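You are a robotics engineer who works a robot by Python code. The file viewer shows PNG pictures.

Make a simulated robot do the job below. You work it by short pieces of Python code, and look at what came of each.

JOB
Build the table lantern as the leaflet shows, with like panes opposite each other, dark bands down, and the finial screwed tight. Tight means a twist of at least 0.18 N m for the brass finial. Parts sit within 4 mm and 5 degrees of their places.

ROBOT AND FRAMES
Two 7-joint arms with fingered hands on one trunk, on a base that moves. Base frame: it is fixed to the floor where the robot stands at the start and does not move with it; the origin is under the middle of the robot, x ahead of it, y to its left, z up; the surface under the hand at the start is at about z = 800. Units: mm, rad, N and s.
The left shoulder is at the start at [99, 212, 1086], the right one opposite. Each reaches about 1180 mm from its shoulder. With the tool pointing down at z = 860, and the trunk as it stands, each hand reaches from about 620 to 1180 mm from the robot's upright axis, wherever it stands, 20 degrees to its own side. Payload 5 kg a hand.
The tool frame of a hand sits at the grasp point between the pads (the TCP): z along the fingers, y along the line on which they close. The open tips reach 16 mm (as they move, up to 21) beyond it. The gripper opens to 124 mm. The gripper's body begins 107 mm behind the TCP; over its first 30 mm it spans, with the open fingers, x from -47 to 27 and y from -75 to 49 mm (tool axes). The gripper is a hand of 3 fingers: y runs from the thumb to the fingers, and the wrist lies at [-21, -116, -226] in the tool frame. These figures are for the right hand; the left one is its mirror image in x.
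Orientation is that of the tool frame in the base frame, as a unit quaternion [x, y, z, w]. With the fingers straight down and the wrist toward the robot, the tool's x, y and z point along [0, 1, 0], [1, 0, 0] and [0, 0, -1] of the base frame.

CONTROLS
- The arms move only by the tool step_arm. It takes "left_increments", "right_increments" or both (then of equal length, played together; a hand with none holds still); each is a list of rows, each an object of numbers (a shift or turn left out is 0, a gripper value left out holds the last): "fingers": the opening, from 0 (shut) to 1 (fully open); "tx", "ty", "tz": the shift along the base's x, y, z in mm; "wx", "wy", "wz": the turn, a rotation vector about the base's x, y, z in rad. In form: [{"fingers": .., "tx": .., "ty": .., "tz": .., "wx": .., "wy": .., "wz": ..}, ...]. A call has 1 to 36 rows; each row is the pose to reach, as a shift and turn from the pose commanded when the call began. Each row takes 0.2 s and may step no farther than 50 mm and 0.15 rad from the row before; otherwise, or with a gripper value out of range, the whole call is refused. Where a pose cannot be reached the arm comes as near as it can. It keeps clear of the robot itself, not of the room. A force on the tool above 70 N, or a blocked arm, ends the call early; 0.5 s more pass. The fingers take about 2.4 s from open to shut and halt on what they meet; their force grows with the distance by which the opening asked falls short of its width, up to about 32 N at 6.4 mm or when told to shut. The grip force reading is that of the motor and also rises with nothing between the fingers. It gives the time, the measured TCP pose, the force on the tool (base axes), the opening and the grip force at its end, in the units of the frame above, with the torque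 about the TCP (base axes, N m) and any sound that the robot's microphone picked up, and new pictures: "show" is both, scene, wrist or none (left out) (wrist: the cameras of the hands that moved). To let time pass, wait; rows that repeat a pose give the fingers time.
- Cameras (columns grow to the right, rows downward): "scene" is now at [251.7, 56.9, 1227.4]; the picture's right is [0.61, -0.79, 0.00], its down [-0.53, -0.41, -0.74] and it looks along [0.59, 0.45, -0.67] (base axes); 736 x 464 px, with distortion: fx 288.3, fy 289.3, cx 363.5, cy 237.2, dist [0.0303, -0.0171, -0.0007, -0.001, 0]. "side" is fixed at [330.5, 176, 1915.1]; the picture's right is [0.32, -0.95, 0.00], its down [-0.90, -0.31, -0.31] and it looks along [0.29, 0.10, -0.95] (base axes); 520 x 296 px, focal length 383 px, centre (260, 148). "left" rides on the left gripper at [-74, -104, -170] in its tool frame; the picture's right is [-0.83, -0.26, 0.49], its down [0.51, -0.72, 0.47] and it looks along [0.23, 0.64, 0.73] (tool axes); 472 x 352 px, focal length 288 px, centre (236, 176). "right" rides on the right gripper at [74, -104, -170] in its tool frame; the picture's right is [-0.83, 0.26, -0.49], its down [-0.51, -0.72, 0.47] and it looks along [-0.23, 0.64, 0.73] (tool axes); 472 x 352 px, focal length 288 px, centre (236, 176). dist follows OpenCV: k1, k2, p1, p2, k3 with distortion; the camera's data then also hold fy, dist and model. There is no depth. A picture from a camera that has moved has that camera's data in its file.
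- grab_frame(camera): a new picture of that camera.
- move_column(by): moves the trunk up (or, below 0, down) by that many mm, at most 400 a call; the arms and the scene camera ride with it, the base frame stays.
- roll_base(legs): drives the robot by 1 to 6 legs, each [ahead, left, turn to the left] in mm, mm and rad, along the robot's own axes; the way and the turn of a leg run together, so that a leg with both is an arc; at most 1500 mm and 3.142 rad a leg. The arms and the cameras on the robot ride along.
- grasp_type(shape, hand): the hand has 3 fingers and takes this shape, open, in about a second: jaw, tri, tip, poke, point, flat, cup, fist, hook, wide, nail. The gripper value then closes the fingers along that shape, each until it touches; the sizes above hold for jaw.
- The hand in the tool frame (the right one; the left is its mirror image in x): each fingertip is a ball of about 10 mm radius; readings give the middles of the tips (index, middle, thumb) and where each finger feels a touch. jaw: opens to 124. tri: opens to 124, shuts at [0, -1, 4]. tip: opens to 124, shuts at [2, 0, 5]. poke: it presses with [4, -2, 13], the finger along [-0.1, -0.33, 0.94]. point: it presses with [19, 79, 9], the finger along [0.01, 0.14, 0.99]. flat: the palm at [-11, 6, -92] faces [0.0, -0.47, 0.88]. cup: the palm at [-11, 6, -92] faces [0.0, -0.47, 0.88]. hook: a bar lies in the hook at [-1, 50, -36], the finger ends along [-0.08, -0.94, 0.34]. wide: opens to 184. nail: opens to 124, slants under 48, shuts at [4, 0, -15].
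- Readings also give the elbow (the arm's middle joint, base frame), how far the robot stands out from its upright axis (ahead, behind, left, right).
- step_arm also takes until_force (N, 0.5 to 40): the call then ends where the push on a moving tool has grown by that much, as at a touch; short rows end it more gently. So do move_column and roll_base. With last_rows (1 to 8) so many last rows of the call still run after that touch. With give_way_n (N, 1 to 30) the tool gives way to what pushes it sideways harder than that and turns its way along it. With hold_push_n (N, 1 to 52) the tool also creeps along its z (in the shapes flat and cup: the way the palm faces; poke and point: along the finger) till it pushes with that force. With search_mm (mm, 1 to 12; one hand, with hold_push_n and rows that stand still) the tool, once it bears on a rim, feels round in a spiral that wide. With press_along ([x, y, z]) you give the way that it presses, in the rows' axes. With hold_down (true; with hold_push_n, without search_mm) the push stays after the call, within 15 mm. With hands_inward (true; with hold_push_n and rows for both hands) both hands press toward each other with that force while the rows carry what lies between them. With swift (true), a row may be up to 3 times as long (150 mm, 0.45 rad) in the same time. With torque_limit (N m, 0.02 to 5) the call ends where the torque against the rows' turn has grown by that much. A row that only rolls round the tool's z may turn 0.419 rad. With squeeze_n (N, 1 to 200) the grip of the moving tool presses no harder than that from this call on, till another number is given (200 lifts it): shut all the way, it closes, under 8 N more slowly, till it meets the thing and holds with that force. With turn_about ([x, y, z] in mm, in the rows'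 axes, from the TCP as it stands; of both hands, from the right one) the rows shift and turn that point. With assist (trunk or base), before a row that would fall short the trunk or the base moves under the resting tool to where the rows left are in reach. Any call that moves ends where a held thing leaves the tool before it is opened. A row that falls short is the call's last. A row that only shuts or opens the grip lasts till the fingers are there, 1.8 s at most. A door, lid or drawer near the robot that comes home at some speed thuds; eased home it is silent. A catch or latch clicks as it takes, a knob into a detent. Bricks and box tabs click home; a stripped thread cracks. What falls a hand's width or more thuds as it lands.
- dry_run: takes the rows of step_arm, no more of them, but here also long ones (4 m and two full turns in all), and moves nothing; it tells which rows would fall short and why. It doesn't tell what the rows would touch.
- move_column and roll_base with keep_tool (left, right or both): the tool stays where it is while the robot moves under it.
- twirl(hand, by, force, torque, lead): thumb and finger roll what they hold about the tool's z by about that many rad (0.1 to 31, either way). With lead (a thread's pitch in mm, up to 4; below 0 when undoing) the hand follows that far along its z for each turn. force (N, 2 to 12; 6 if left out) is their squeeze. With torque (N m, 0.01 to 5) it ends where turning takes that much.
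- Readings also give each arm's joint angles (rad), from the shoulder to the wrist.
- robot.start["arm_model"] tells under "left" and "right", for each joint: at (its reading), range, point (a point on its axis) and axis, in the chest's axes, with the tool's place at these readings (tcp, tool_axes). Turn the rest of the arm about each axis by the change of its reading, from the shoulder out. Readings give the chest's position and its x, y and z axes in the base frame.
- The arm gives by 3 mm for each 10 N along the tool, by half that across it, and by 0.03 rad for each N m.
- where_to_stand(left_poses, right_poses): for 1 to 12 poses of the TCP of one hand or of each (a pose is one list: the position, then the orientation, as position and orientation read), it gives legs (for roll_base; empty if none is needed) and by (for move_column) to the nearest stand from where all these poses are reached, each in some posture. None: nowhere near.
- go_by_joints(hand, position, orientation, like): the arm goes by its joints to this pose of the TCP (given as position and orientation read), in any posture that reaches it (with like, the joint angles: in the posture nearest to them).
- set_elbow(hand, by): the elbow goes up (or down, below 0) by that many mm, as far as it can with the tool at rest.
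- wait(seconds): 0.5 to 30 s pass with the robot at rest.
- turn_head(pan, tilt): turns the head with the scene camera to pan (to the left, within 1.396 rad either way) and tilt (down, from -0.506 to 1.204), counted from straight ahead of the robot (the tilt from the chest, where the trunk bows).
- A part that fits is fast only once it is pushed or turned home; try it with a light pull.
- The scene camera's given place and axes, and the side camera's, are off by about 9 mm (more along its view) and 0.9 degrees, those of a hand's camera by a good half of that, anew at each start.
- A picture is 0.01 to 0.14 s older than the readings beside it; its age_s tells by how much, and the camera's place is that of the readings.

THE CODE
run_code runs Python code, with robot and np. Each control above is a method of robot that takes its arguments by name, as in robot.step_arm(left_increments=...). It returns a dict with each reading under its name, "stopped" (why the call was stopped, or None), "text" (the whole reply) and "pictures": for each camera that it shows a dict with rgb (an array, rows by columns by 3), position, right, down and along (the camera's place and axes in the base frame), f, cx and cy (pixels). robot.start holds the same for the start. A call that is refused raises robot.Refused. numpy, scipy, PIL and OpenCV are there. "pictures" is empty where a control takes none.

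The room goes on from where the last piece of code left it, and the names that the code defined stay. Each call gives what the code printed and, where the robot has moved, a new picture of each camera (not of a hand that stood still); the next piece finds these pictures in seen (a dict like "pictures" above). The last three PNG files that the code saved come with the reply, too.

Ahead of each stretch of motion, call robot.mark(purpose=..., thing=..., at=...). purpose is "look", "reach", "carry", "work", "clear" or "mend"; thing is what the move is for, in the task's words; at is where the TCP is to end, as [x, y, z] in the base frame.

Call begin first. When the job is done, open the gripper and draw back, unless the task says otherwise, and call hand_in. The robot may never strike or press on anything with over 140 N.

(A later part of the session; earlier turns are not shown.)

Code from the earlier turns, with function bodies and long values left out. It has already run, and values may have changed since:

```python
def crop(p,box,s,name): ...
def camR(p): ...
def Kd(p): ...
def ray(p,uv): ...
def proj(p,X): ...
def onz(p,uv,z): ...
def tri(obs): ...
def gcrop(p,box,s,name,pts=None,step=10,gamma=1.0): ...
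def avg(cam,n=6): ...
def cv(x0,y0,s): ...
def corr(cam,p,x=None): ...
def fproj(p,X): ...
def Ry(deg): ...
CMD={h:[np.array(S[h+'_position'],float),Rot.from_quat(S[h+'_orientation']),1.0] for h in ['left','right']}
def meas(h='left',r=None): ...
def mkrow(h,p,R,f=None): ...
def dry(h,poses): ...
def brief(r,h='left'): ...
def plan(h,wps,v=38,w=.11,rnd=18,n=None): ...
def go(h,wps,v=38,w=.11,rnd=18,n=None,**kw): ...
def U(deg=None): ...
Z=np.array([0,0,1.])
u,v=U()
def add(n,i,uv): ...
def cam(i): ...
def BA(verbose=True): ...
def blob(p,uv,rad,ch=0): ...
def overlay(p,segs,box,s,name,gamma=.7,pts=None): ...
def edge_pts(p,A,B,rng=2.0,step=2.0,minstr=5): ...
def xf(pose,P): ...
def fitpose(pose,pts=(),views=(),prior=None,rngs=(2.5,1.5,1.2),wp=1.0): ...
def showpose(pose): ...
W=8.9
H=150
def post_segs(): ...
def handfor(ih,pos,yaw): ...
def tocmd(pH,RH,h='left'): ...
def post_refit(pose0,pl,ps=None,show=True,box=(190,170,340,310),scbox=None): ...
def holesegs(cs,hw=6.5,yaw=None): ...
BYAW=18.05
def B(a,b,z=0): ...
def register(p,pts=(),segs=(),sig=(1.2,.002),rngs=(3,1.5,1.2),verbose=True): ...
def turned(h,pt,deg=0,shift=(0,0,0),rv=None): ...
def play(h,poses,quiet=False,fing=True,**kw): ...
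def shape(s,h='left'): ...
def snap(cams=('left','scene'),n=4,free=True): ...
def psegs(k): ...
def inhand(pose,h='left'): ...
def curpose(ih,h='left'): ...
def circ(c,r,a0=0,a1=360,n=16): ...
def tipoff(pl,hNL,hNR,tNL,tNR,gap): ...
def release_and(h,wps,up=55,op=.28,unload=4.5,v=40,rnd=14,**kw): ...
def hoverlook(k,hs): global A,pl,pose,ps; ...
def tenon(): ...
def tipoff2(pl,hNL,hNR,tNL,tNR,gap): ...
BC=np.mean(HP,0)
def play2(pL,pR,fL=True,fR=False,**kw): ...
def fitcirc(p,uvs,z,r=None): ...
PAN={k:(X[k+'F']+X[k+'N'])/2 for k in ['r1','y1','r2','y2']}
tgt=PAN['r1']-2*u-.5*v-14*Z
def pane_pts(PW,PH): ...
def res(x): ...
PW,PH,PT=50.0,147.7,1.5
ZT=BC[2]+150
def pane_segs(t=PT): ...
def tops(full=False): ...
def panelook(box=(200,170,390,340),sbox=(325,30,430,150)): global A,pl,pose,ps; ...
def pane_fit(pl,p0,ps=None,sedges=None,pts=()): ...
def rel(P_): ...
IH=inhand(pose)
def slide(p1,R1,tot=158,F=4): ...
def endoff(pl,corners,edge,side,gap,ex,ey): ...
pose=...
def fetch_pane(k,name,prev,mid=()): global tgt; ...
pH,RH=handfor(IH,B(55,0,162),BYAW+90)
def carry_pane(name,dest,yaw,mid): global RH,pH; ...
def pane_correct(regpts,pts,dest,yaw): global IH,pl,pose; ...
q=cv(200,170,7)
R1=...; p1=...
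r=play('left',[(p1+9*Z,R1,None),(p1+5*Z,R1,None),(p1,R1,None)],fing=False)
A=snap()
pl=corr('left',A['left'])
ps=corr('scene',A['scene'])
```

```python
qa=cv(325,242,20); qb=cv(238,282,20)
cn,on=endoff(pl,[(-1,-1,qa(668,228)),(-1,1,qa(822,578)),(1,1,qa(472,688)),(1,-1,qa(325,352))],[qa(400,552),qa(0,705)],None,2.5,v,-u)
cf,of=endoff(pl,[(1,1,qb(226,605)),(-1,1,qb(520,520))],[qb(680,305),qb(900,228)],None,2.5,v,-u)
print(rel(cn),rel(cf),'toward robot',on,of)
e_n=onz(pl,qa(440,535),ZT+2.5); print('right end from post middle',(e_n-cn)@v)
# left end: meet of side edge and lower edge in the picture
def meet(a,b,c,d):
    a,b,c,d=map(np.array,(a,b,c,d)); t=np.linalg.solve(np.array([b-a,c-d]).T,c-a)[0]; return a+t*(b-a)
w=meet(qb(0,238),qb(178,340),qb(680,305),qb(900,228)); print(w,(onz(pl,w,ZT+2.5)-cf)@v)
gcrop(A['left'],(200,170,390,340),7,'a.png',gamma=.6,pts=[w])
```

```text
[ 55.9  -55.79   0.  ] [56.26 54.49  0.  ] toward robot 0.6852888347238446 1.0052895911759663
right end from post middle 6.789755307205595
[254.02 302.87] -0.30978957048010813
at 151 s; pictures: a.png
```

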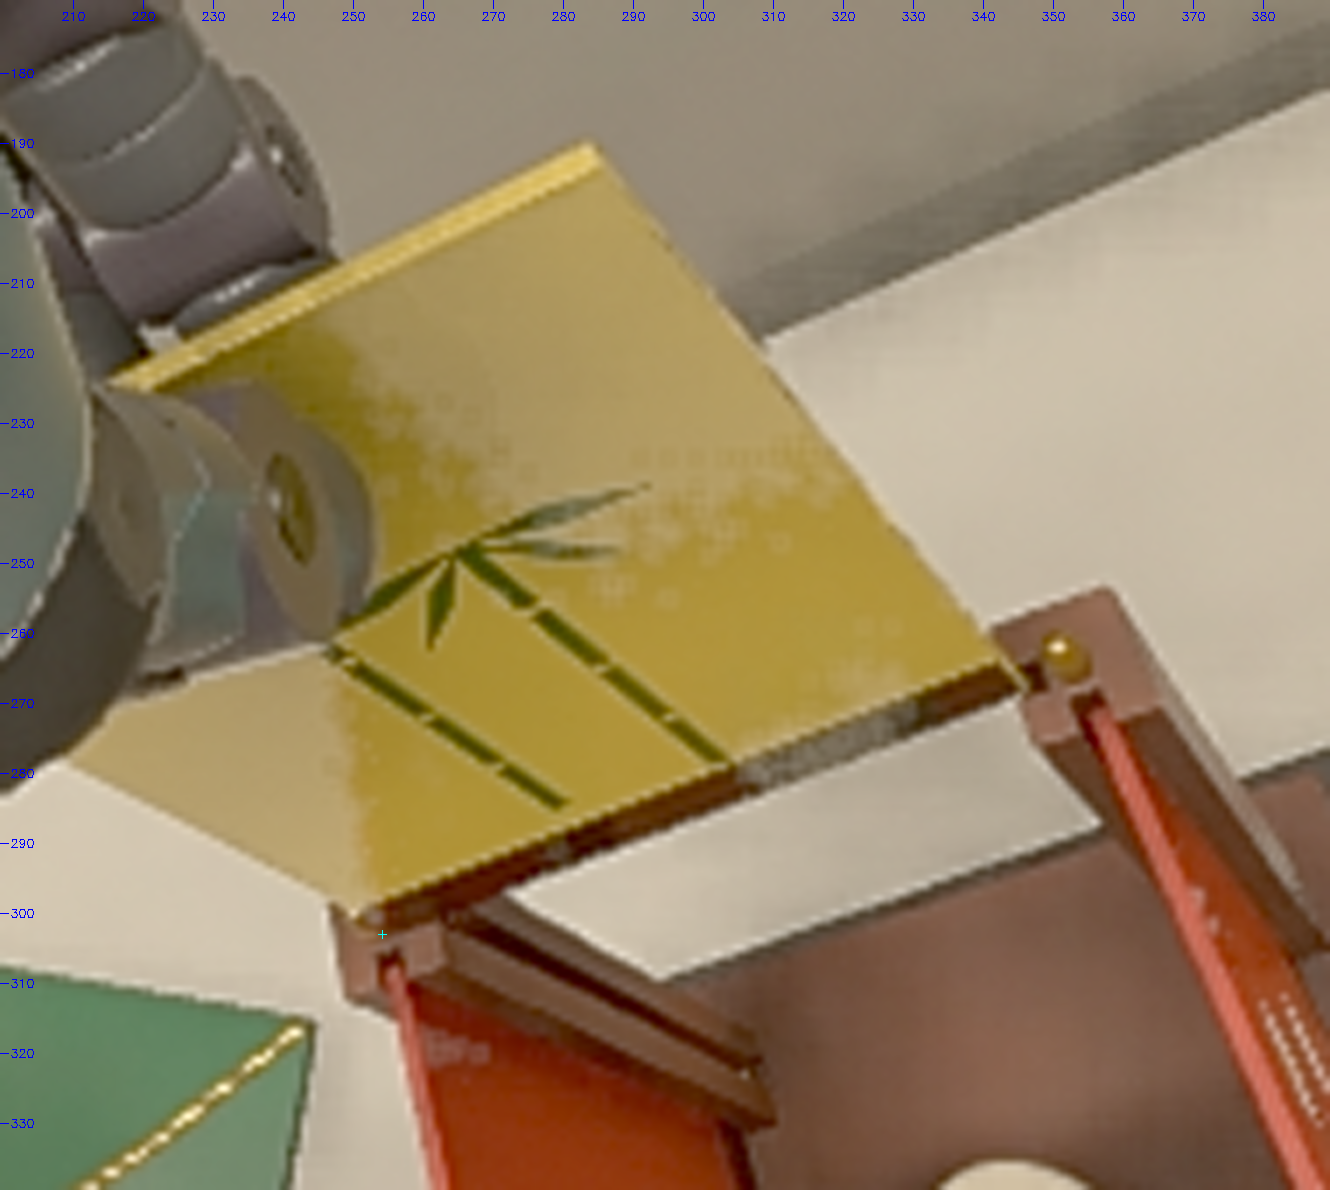

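```python
q=cv(200,170,7)
pl2=register(pl,[(B(55+W,-55-W,H),qa(668,228)),(B(55-W,-55-W,H),qa(822,578)),(B(55-W,-55+W,H),qa(472,688)),(B(55+W,-55+W,H),qa(325,352)),(B(55-W,55+W,H),qb(226,605)),(B(55-W,55-W,H),qb(520,520))])
ps2=register(ps,[(B(55,-55,H+9),(409.7,106.7))],sig=(1.5,.002))
p0=np.r_[B(55,0,152.5),0,0,np.radians(BYAW+90)]; qs=cv(355,85,16)
pts=[(pl2,(-PW,PT,PH),q(604,165)),(pl2,(-PW,-PT,PH),q(591,139)),(pl2,(-PW,PT,0),qa(440,535)),(pl2,(-PW,PT,13),q(1000,660)),(ps2,(-PW,PT,0),qs(826,395)),(ps2,(-PW,PT,13),qs(838,305)),(ps2,(PW,PT,13),qs(183,236))]
pose=fitpose(p0,pts,[(pl2,[((-PW+8,PT,0),(PW-15,PT,0)),((-PW+2,-PT,PH),(-15,-PT,PH))])],rngs=(1.5,1)); showpose(pose)
print(rel(xf(pose,(-PW,0,0))),rel(xf(pose,(PW,0,0))),rel(xf(pose,(0,0,PH))))
sg=[(xf(pose,a),xf(pose,b)) for a,b in pane_segs()]+tops()
overlay(pl2,sg,(200,265,285,325),14,'b.png',gamma=.6); overlay(ps2,sg,(350,20,425,125),9,'c.png',gamma=.6);gcrop(A['left'],(200,265,285,325),14,'a.png',gamma=.6)
```

```text
register [-0.34  0.9   0.05] [1.28 0.61 1.27] rms 0.39
register [ 0.18 -0.08 -0.07] [-0.14 -0.22 -0.08] rms 0.01
fit rms 0.12 n 75
origin [850.4  445.09 986.22] yaw 108.5 axis (deg) [0.62 0.2 ]
[ 54.25 -48.1    2.76] [53.39 51.9   2.78] [ 55.49   1.89 150.46]
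at 151 s; pictures: b.png, c.png, a.png
```

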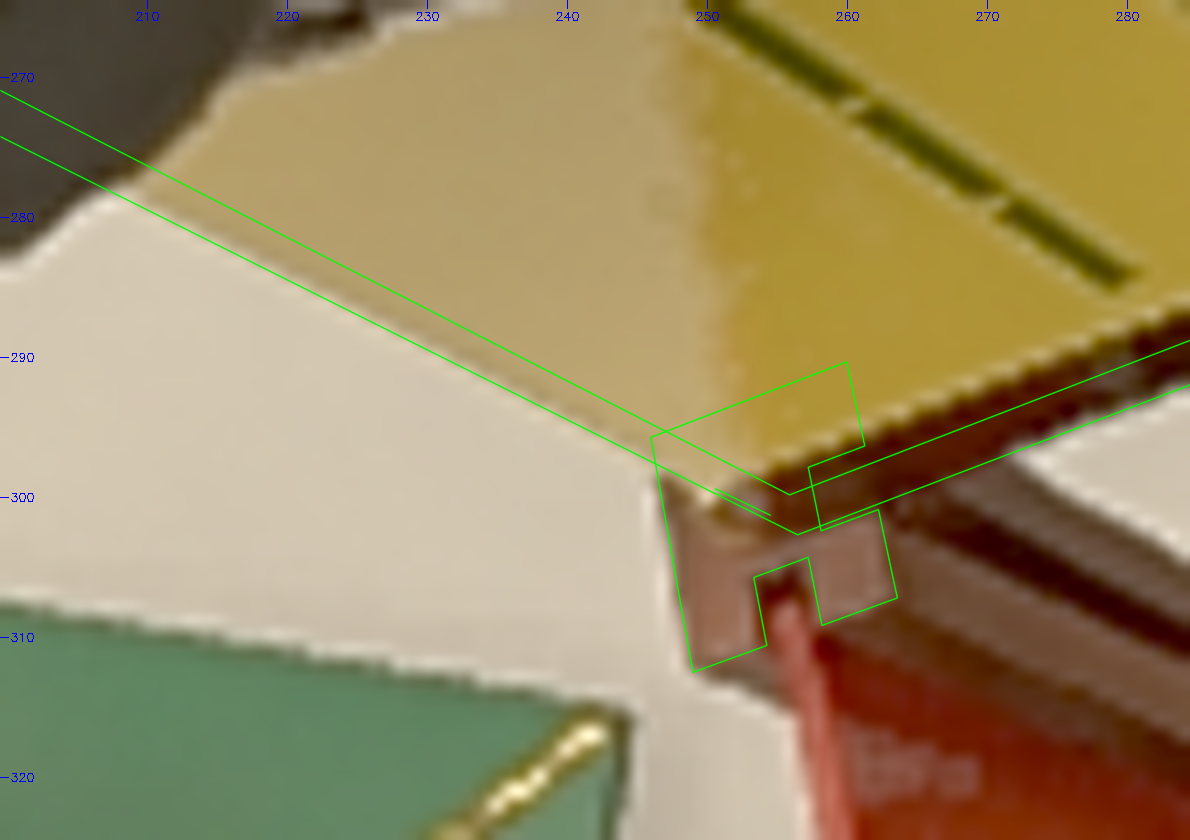

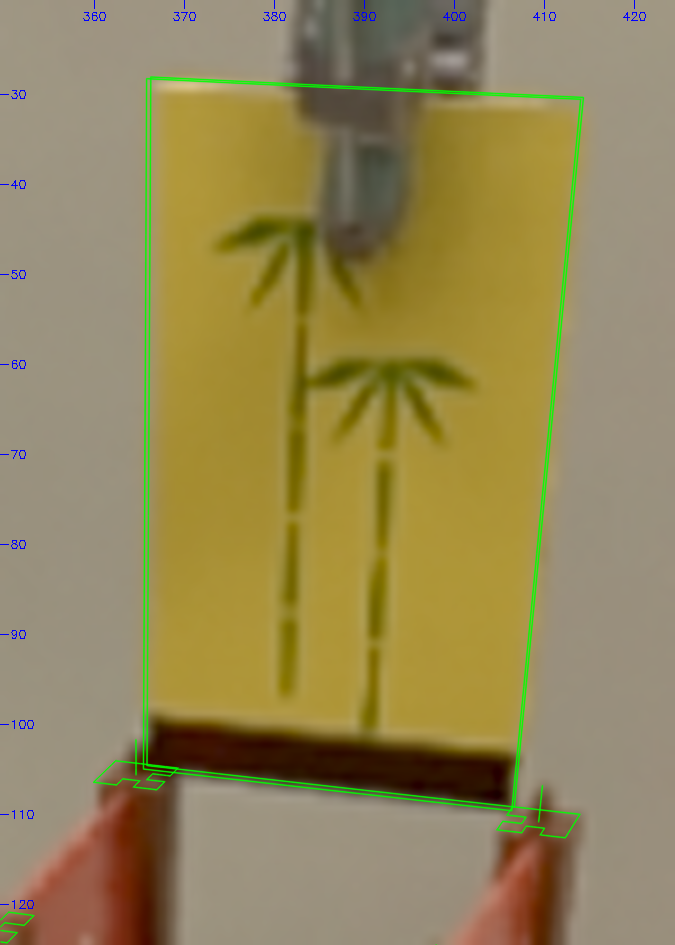

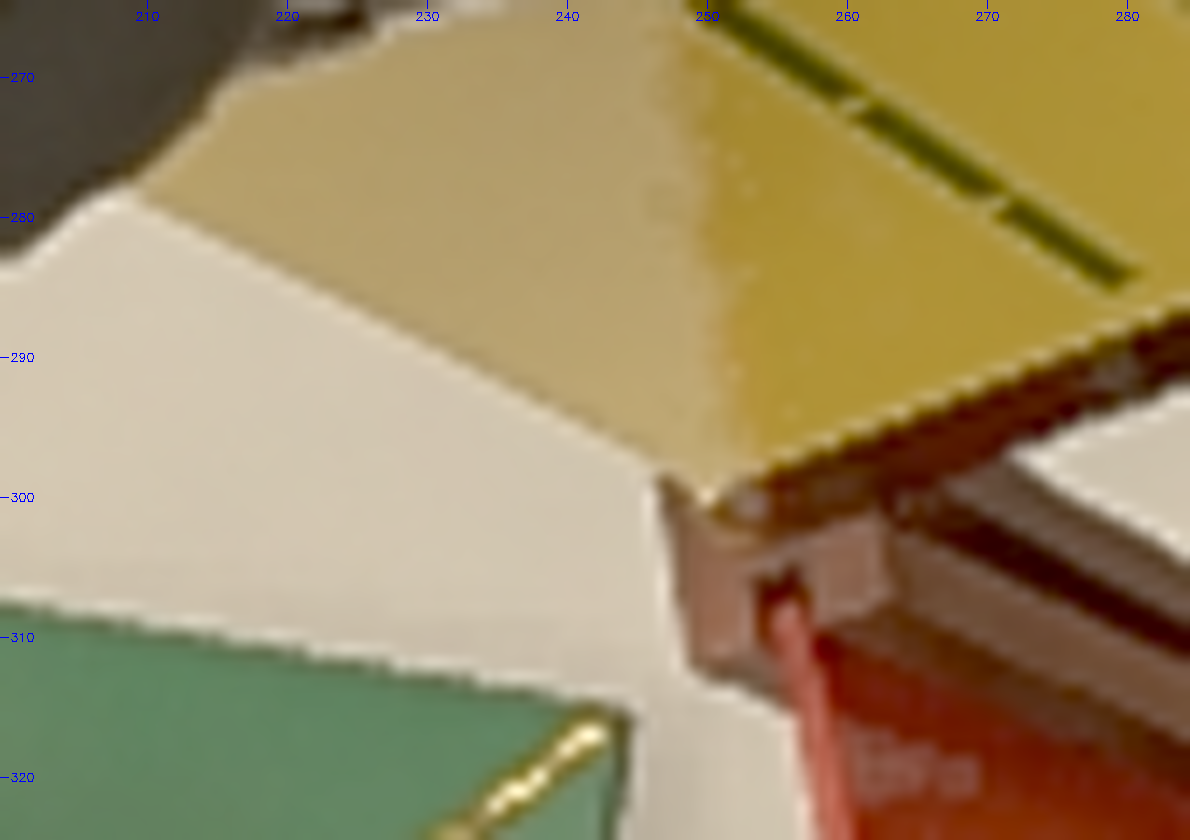

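```python
p1,R1=turned('left',B(55,0,152),-.3,-2.0*v+1.0*u)
r=slide(p1,R1)
A=snap(n=2,free=False); gcrop(A['left'],(170,130,390,340),4,'a.png',gamma=.6); gcrop(A['scene'],(325,80,430,205),6,'c.png',gamma=.6)
```

```text
t=158.7 stop=stopped in row 19 (left hand): the force on the tool changed by as much as was asked; the commanded pose now lies on the row's line, as far along as the tool got left p=[855.3 441.6 968.2] yaw=22.5 z_axis=[0.064, 0.024, -0.998] F=[0.2, 0.3, 0.9] T=[-0.03, -0.04, -0.01] open=0.0 grip=14.0
    left_fingertips: [[-7.8, 5.2, 4.9], [15.1, 9.1, 4.1], [-0.5, -11.2, 3.4]]
    left_touch: [[-7.9, -1.2, 4.3], [16.6, 1.2, 3.8], [-1.3, -3.0, 3.4]]
    left joints allow a turn about the tool's z of: [2.793, -2.094]
    stopped in row 19 (left hand): the force on the tool changed by as much as was asked; the commanded pose now lies on the row's line, as far along as the tool got
sank 151.39999999999998
at 159 s; pictures: scene, left, side, a.png, c.png
```

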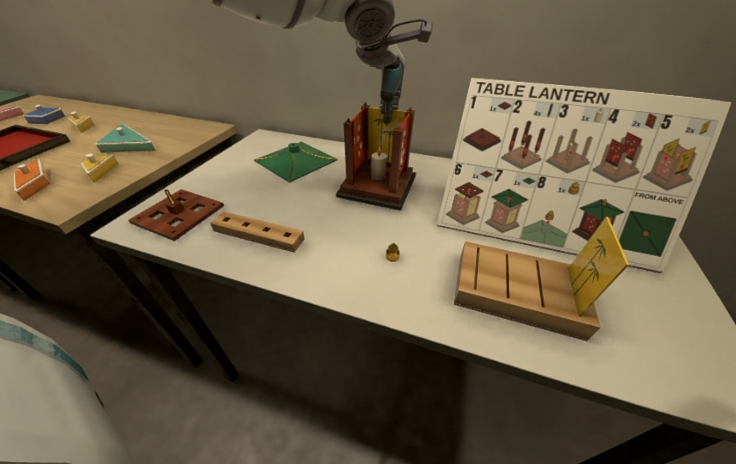

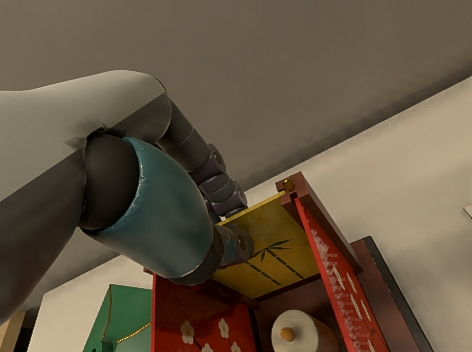

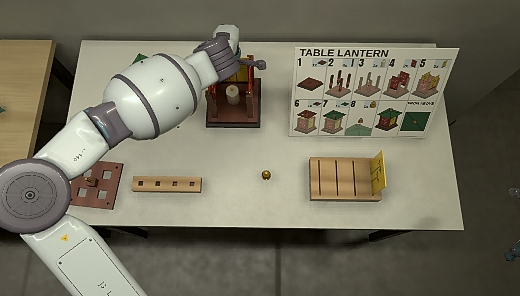

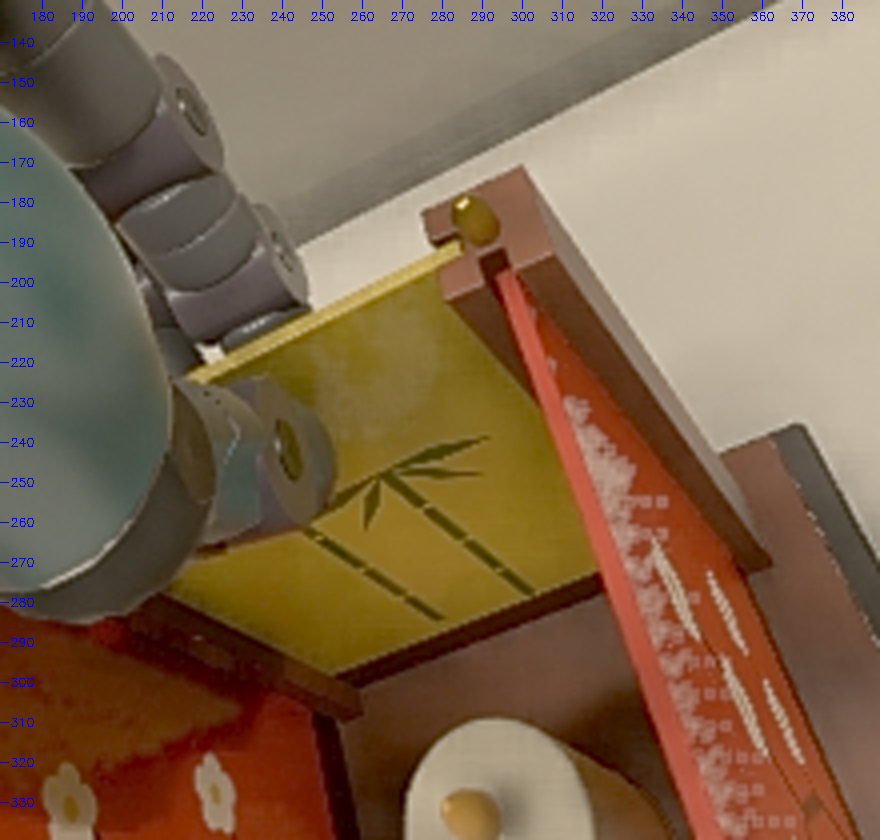

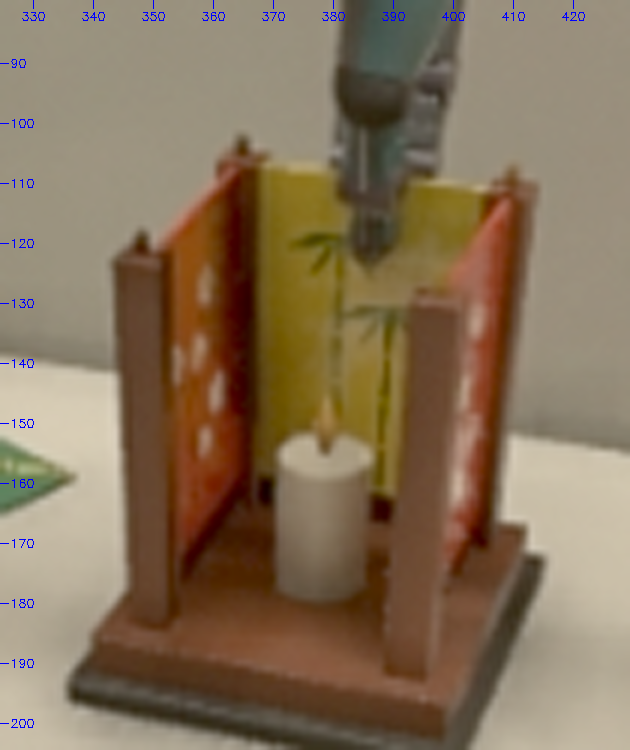

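```python
t_=PAN['y2']-2*u-1.0*v-14*Z; pH,RH=handfor(IH,B(-55,0,162),BYAW+90)
rr=robot.dry_run(left_increments=[mkrow('left',p,R) for p,R in [(CMD['left'][0]+68*Z,CMD['left'][1]),(np.array([735,290,1045.]),Ry(-25)),(t_+85*Z,Ry(-72)),(t_,Ry(-72)),(t_+120*Z,Ry(-72)),(pH-110*u-110*v+32*Z,Ry(-5)),(pH,RH),(pH-163*Z,RH)]]); print(rr['text'])
assert 'every row is in reach' in rr['text']
r=fetch_pane('y2','second yellow pane','first yellow pane',[(np.array([735,290,1045.]),Ry(-22),.2)])
assert not r['stopped']
A=snap(n=2); gcrop(A['left'],(170,130,390,340),4,'a.png',gamma=.6)
```

```text
every row is in reach
left fingertips at the last pose, as now bent (base frame): [[758.0, 402.0, 961.0], [754.0, 424.0, 962.0], [739.0, 404.0, 962.0]]
t=164.8 stop=None left p=[688.2 -41.4 939.4] yaw=-71.9 z_axis=[0.004, -0.001, -1.0] F=[0.2, 0.4, 0.3] T=[-0.01, 0.03, 0.02] open=24.3 grip=0.1
    left_fingertips: [[-8.1, 21.7, 4.7], [14.4, 21.2, 3.7], [-0.4, -21.6, 2.5]]
    left joints allow a turn about the tool's z of: [0.524, -0.873]
at 165 s; pictures: scene, left, side, a.png
```

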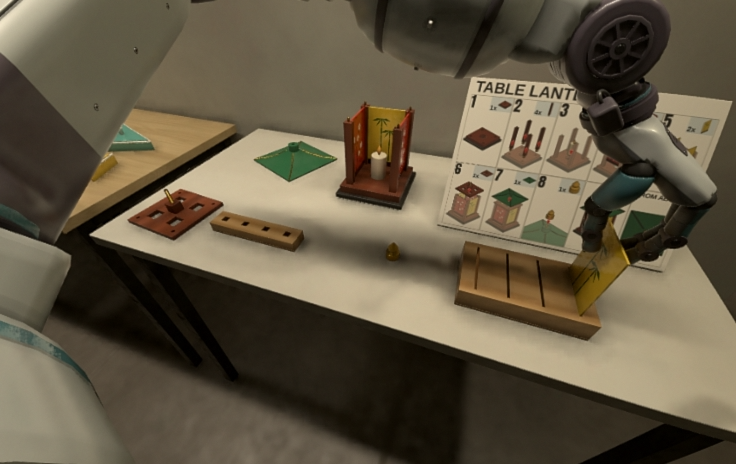

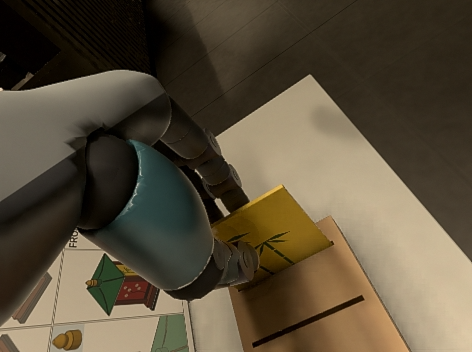

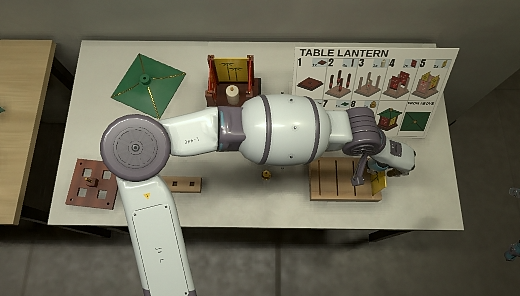

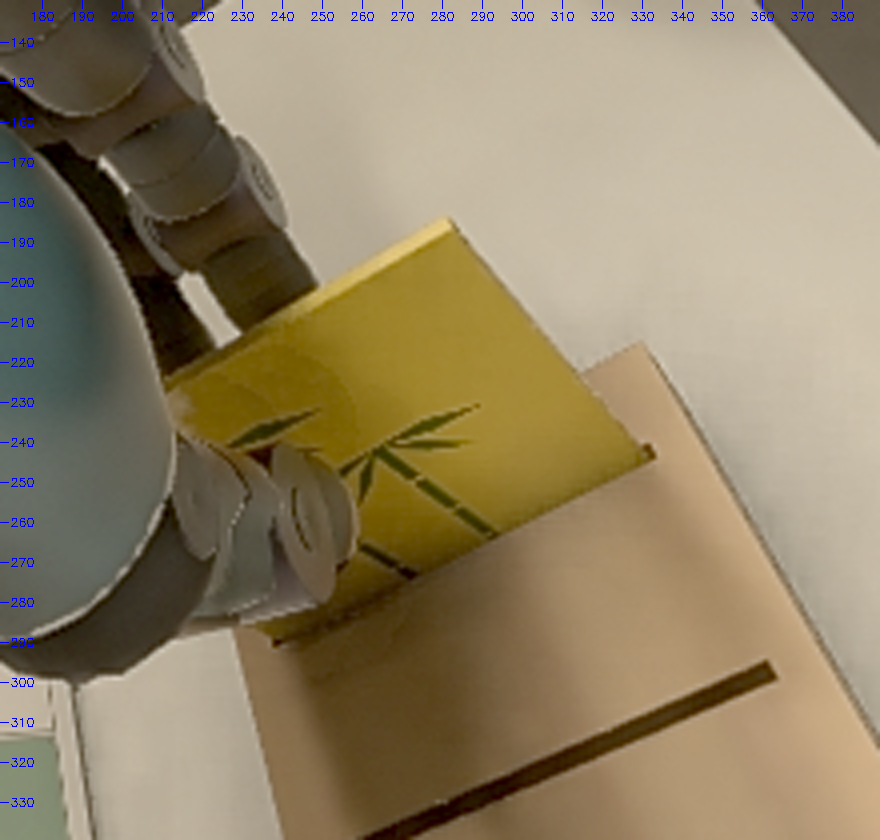

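```python
r=carry_pane('second yellow pane',B(-55,0),BYAW+90,lambda pH,RH:[(pH-90*u-110*v+32*Z,Ry(-2))])
panelook(sbox=(330,20,430,150))
```

```text
[[-250. -250. -250. -250. -250. -250. -246. -235. -225. -215. -205. -195. -184. -174. -164. -154. -142. -122. -100.  -78.  -57.  -53.  -53.]
 [-411. -411. -411. -411. -409. -405. -389. -362. -334. -307. -280. -252. -225. -197. -170. -142. -115.  -88.  -61.  -34.   -9.   -4.   -4.]
 [ 811.  822.  840.  864.  875.  901.  925.  935.  946.  956.  966.  976.  987.  997. 1007. 1017. 1026. 1026. 1025. 1024. 1019. 1004.  996.]]
t=171.7 stop=None left p=[ 749.4  408.6 1128.3] yaw=18.8 z_axis=[0.069, 0.027, -0.997] F=[-0.5, -0.2, -0.2] T=[0.02, -0.03, -0.02] open=1.2 grip=13.9
    left_fingertips: [[-8.4, 9.3, 4.2], [14.9, 7.9, 4.3], [-1.0, -9.8, 3.2]]
    left_touch: [[-8.8, 0.5, 4.0], [15.1, 1.4, 3.7], [0.2, -2.6, 2.6]]
    left joints allow a turn about the tool's z of: [2.967, -2.094]
at 172 s; pictures: scene, left, side, a.png, b.png, c.png
```

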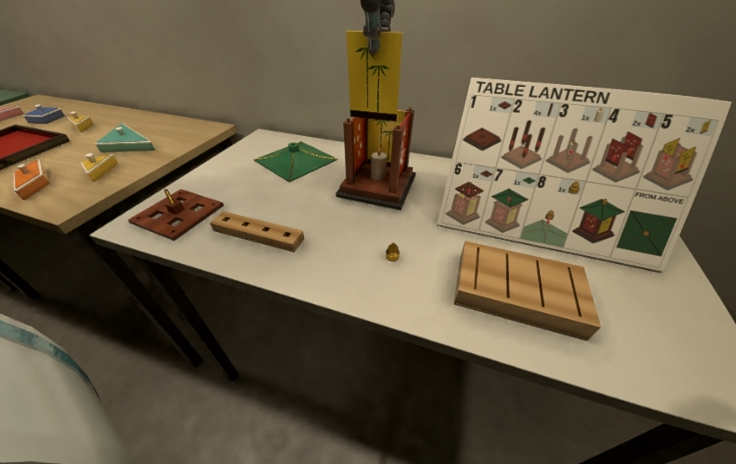

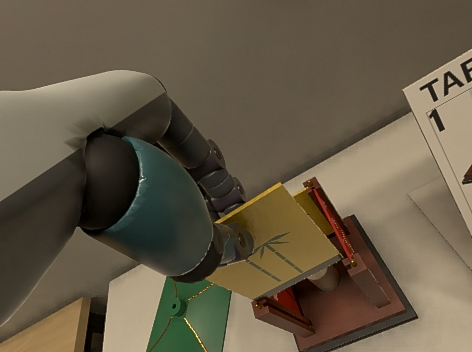

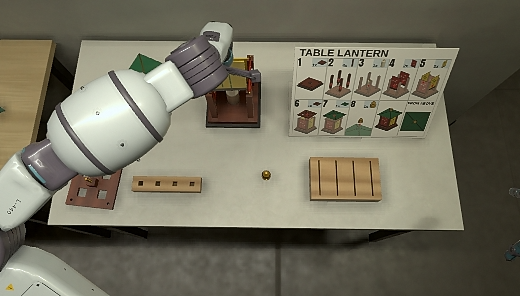

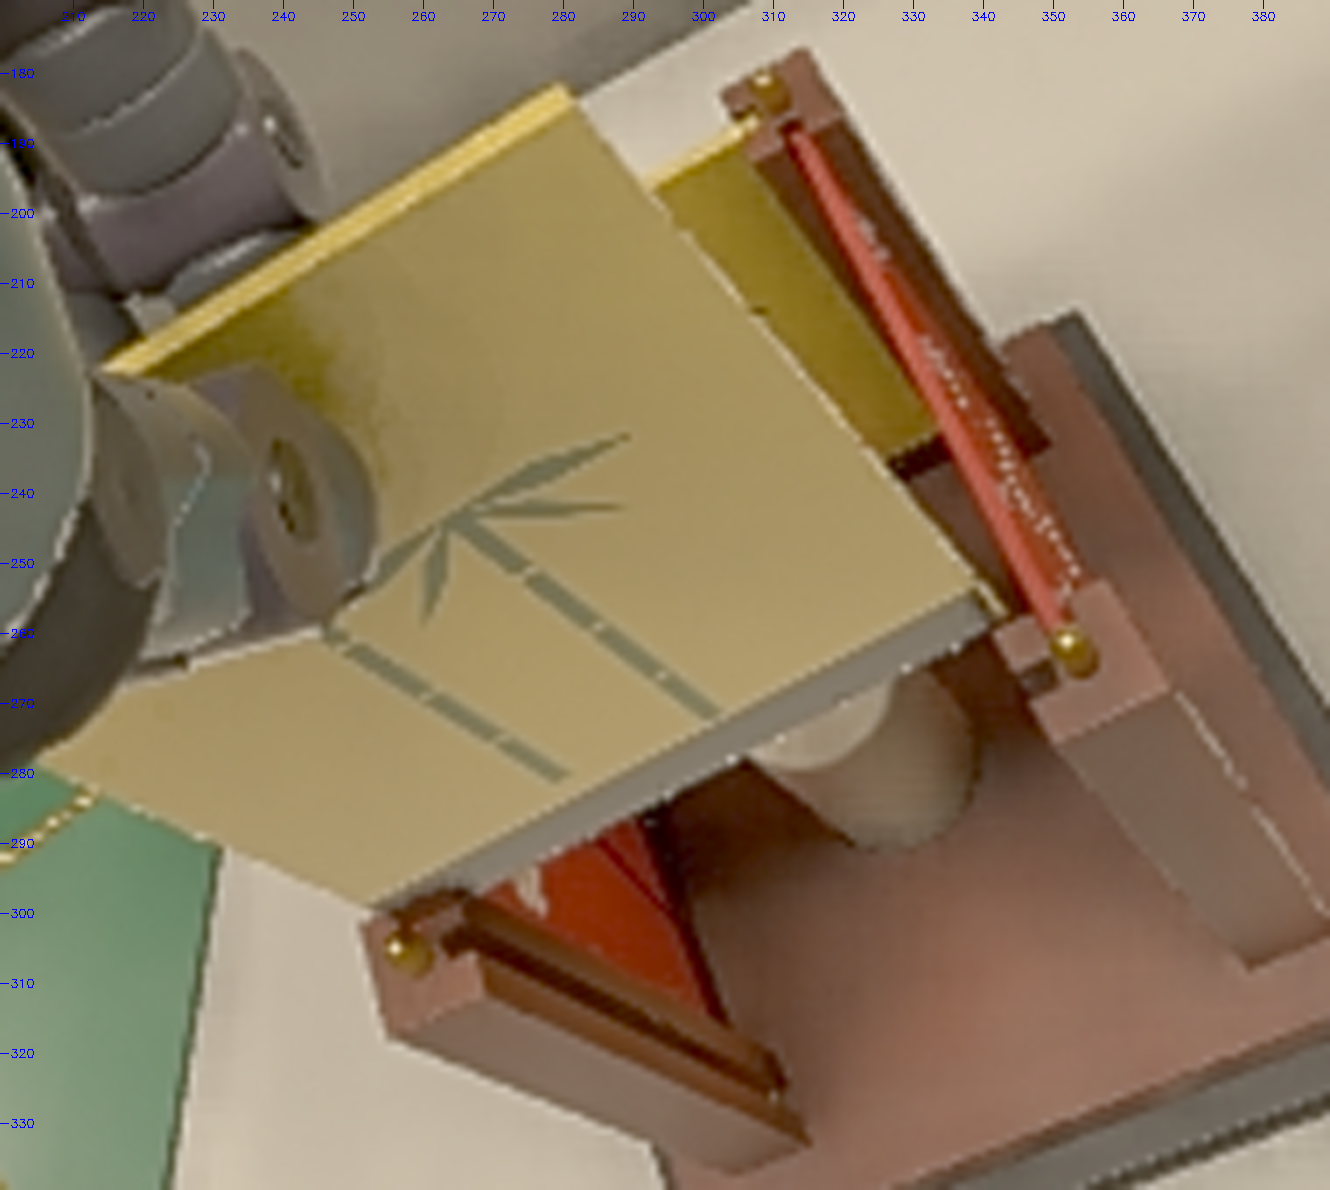

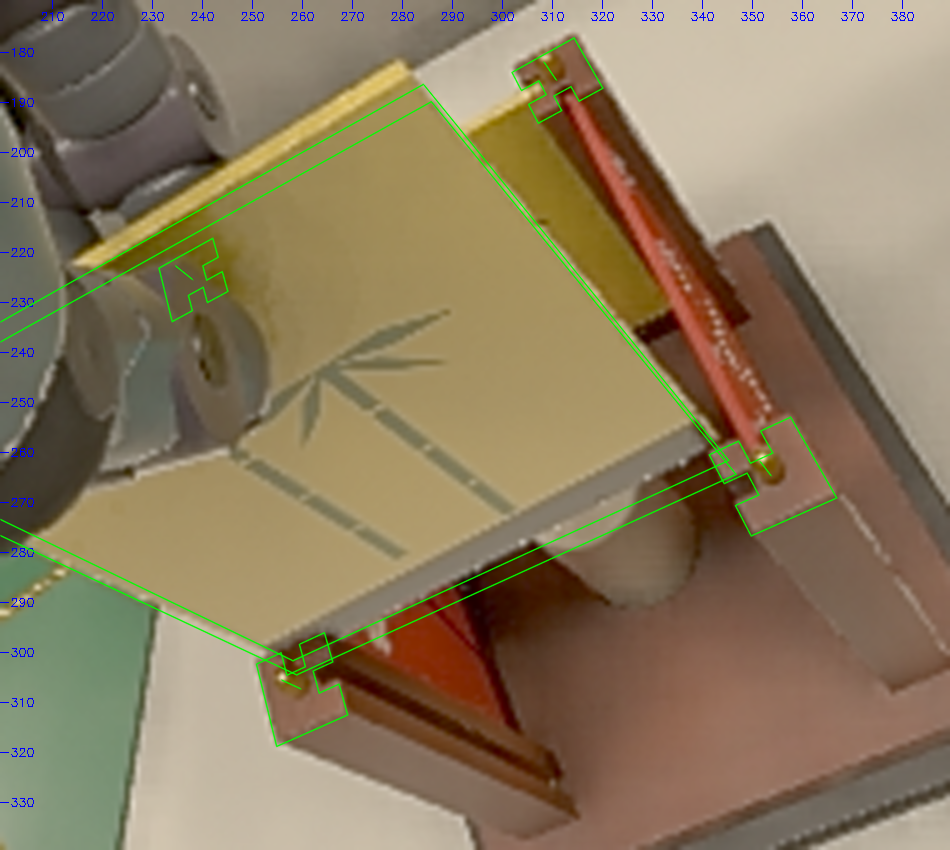

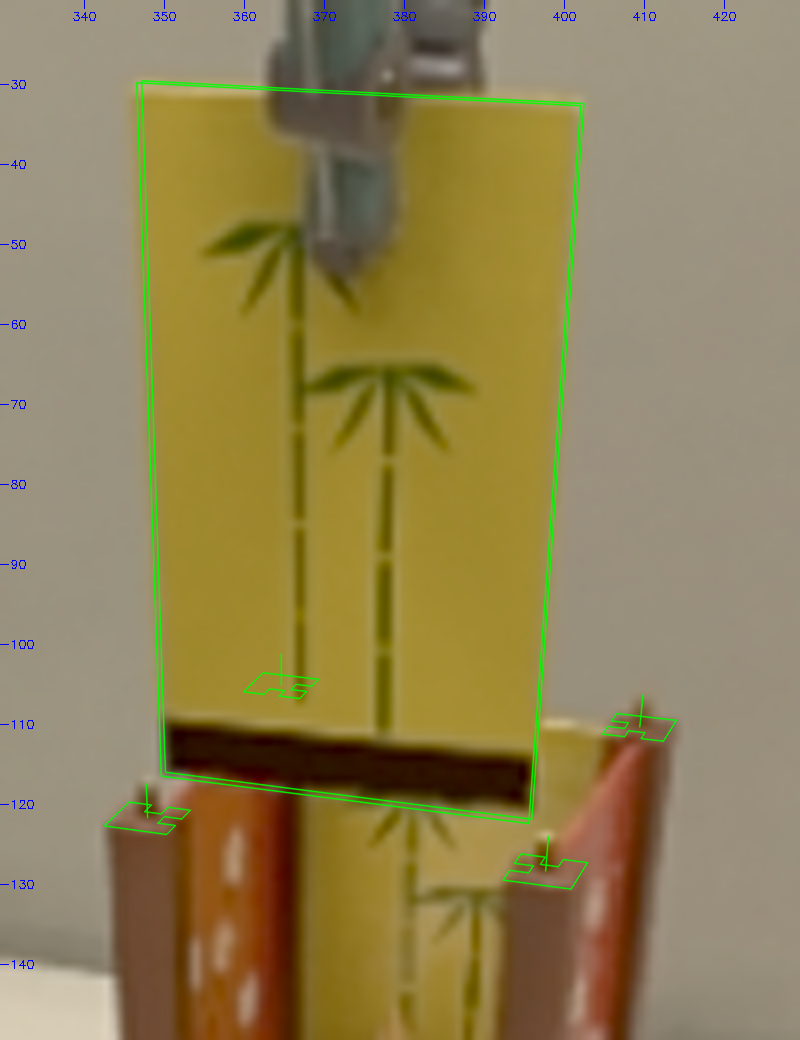

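```python
import inspect
print(CMD['left'][0], CMD['left'][1].as_quat(), CMD['left'][2])
print(pose, IH)
gcrop(pl,(200,170,400,330),7,'chk.png')
```

```text
[ 750.49  406.46 1129.13] [0.58 0.81 0.03 0.02] 0.0
[747.51 409.61 995.45   0.     0.     1.89] (array([  4.34, -11.08, 133.23]), Rotation.from_matrix(array([[ 1.  ,  0.02, -0.  ],
                            [ 0.02, -1.  ,  0.07],
                            [-0.  , -0.07, -1.  ]])))
at 172 s; pictures: chk.png
```

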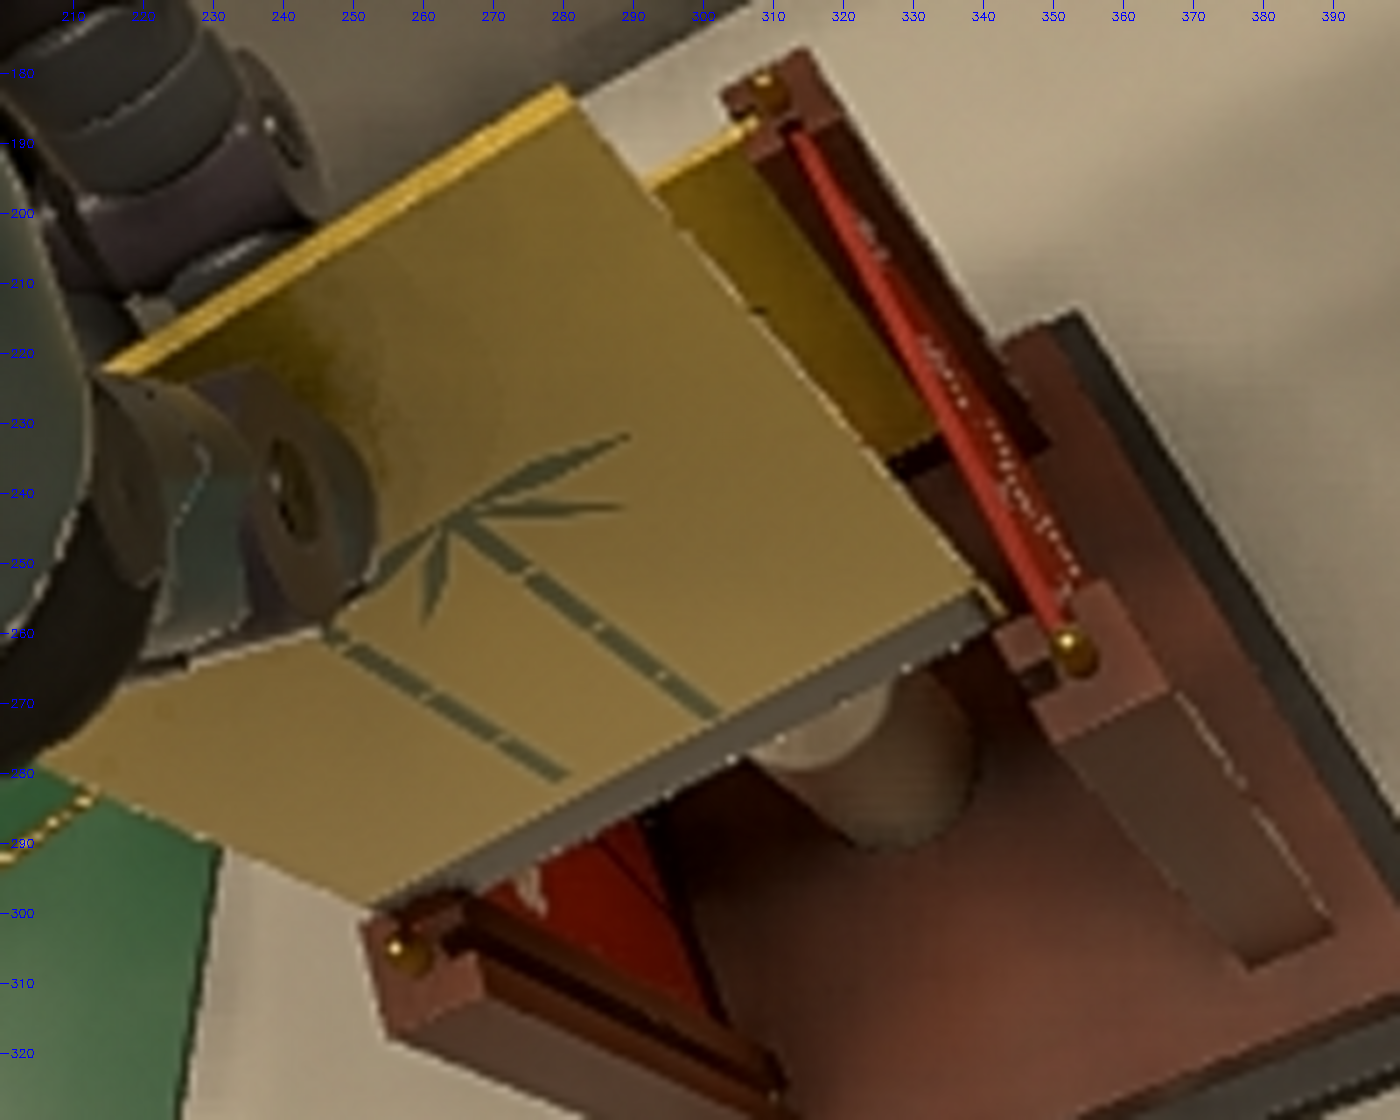

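```python
gcrop(A['left'],(238,282,283,322),20,'a.png',gamma=.5)
gcrop(A['left'],(325,242,370,282),20,'b.png',gamma=.5)
gcrop(A['scene'],(325,30,430,150),8,'c.png',gamma=.6)
```

```text
at 172 s; pictures: a.png, b.png, c.png
```

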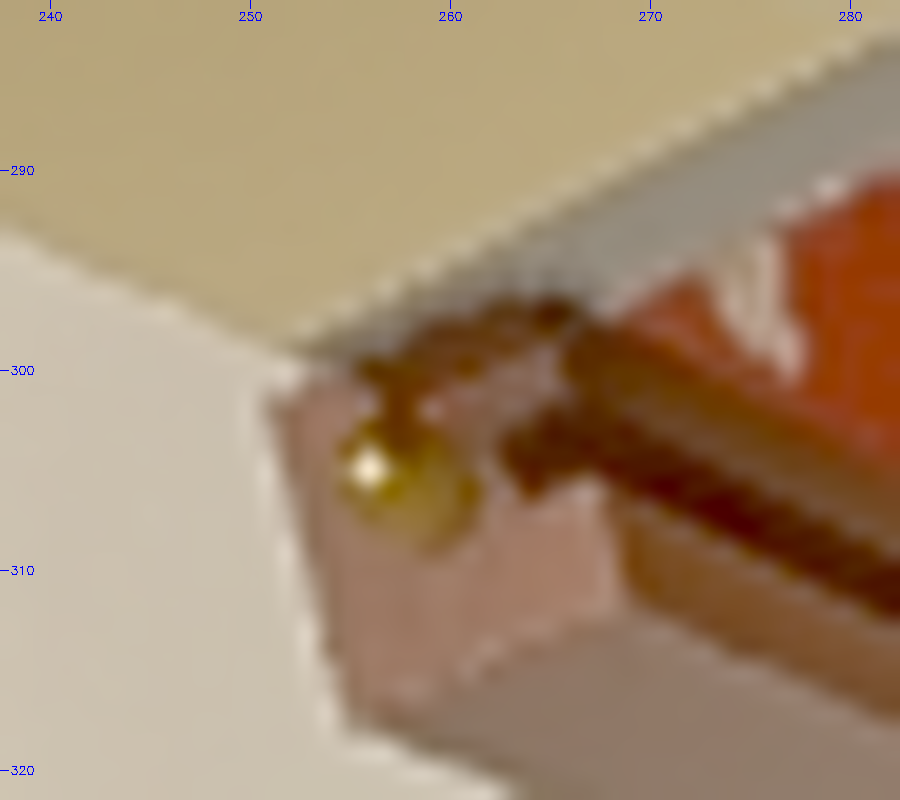

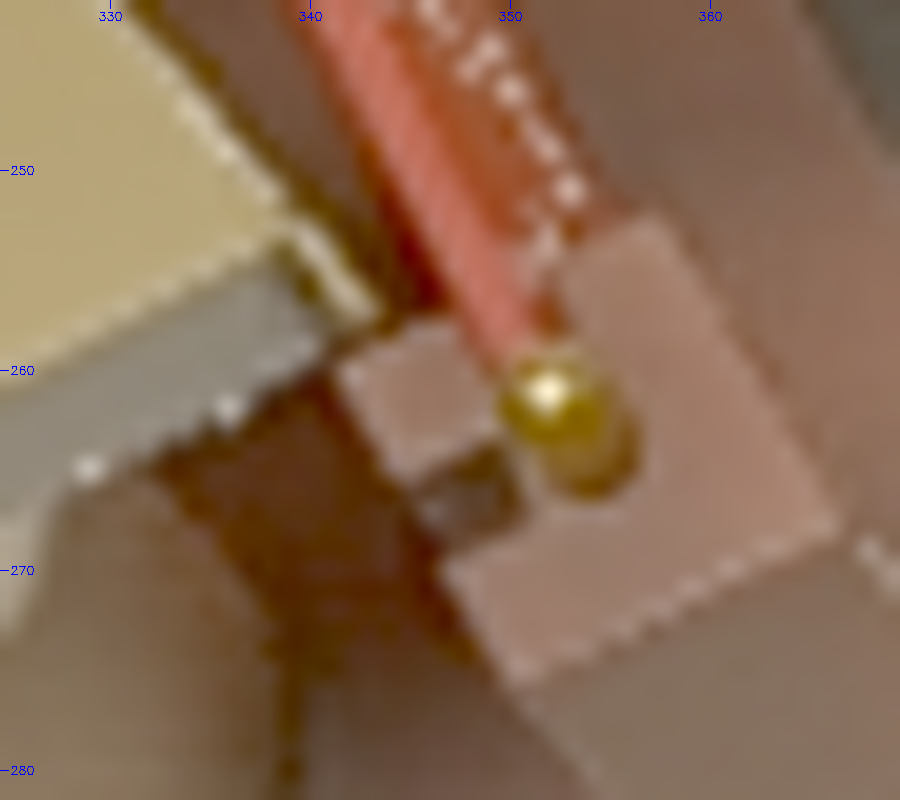

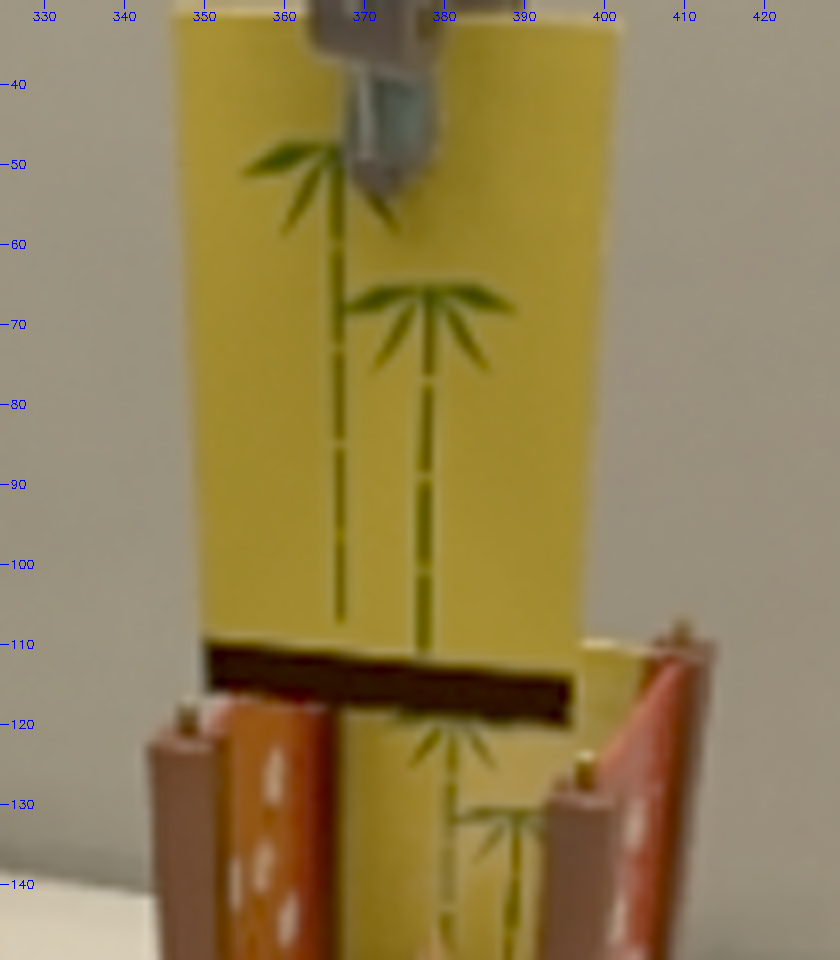

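```python
q=cv(200,170,7); qa=cv(238,282,20); qb=cv(325,242,20)
reg=[(B(-55+W,-55-W,H),qb(655,208)),(B(-55-W,-55-W,H),qb(843,535)),(B(-55-W,-55+W,H),qb(515,690)),(B(-55+W,-55+W,H),qb(332,368)),
     (B(-55+W,55+W,H),qa(268,403)),(B(-55-W,55+W,H),qa(352,722)),(B(-55-W,55-W,H),qa(628,610)),(B(55+W,-55-W,H),q(803,45))]
pts=[((-PW,PT,PH),q(577,105)),((-PW,-PT,PH),q(562,81)),((-PW,PT,0),qb(375,325)),((PW,PT,0),qa(425,400))]
p1,R1=pane_correct(reg,pts,B(-55,0),BYAW+90)
print(p1,CMD['left'][0], (R1*CMD['left'][1].inv()).as_rotvec())
overlay(pl,[(xf(pose,a),xf(pose,b)) for a,b in pane_segs()]+tops(),(200,170,390,340),7,'b.png',gamma=.6)
```

```text
register [ 0.02  0.32 -0.02] [ 1.01  0.04 -0.85] rms 0.27
fit rms 0.17 n 9
origin [751.6  410.99 995.44] yaw 110.3 axis (deg) [-0.85  0.15]
[-48.64 -49.96  12.37] [-52.72  49.95  11.61] [-52.64   1.04 159.68]
[ 746.22  405.13 1119.64] [ 750.49  406.46 1129.13] [ 0.    0.   -0.04]
at 172 s; pictures: b.png
```

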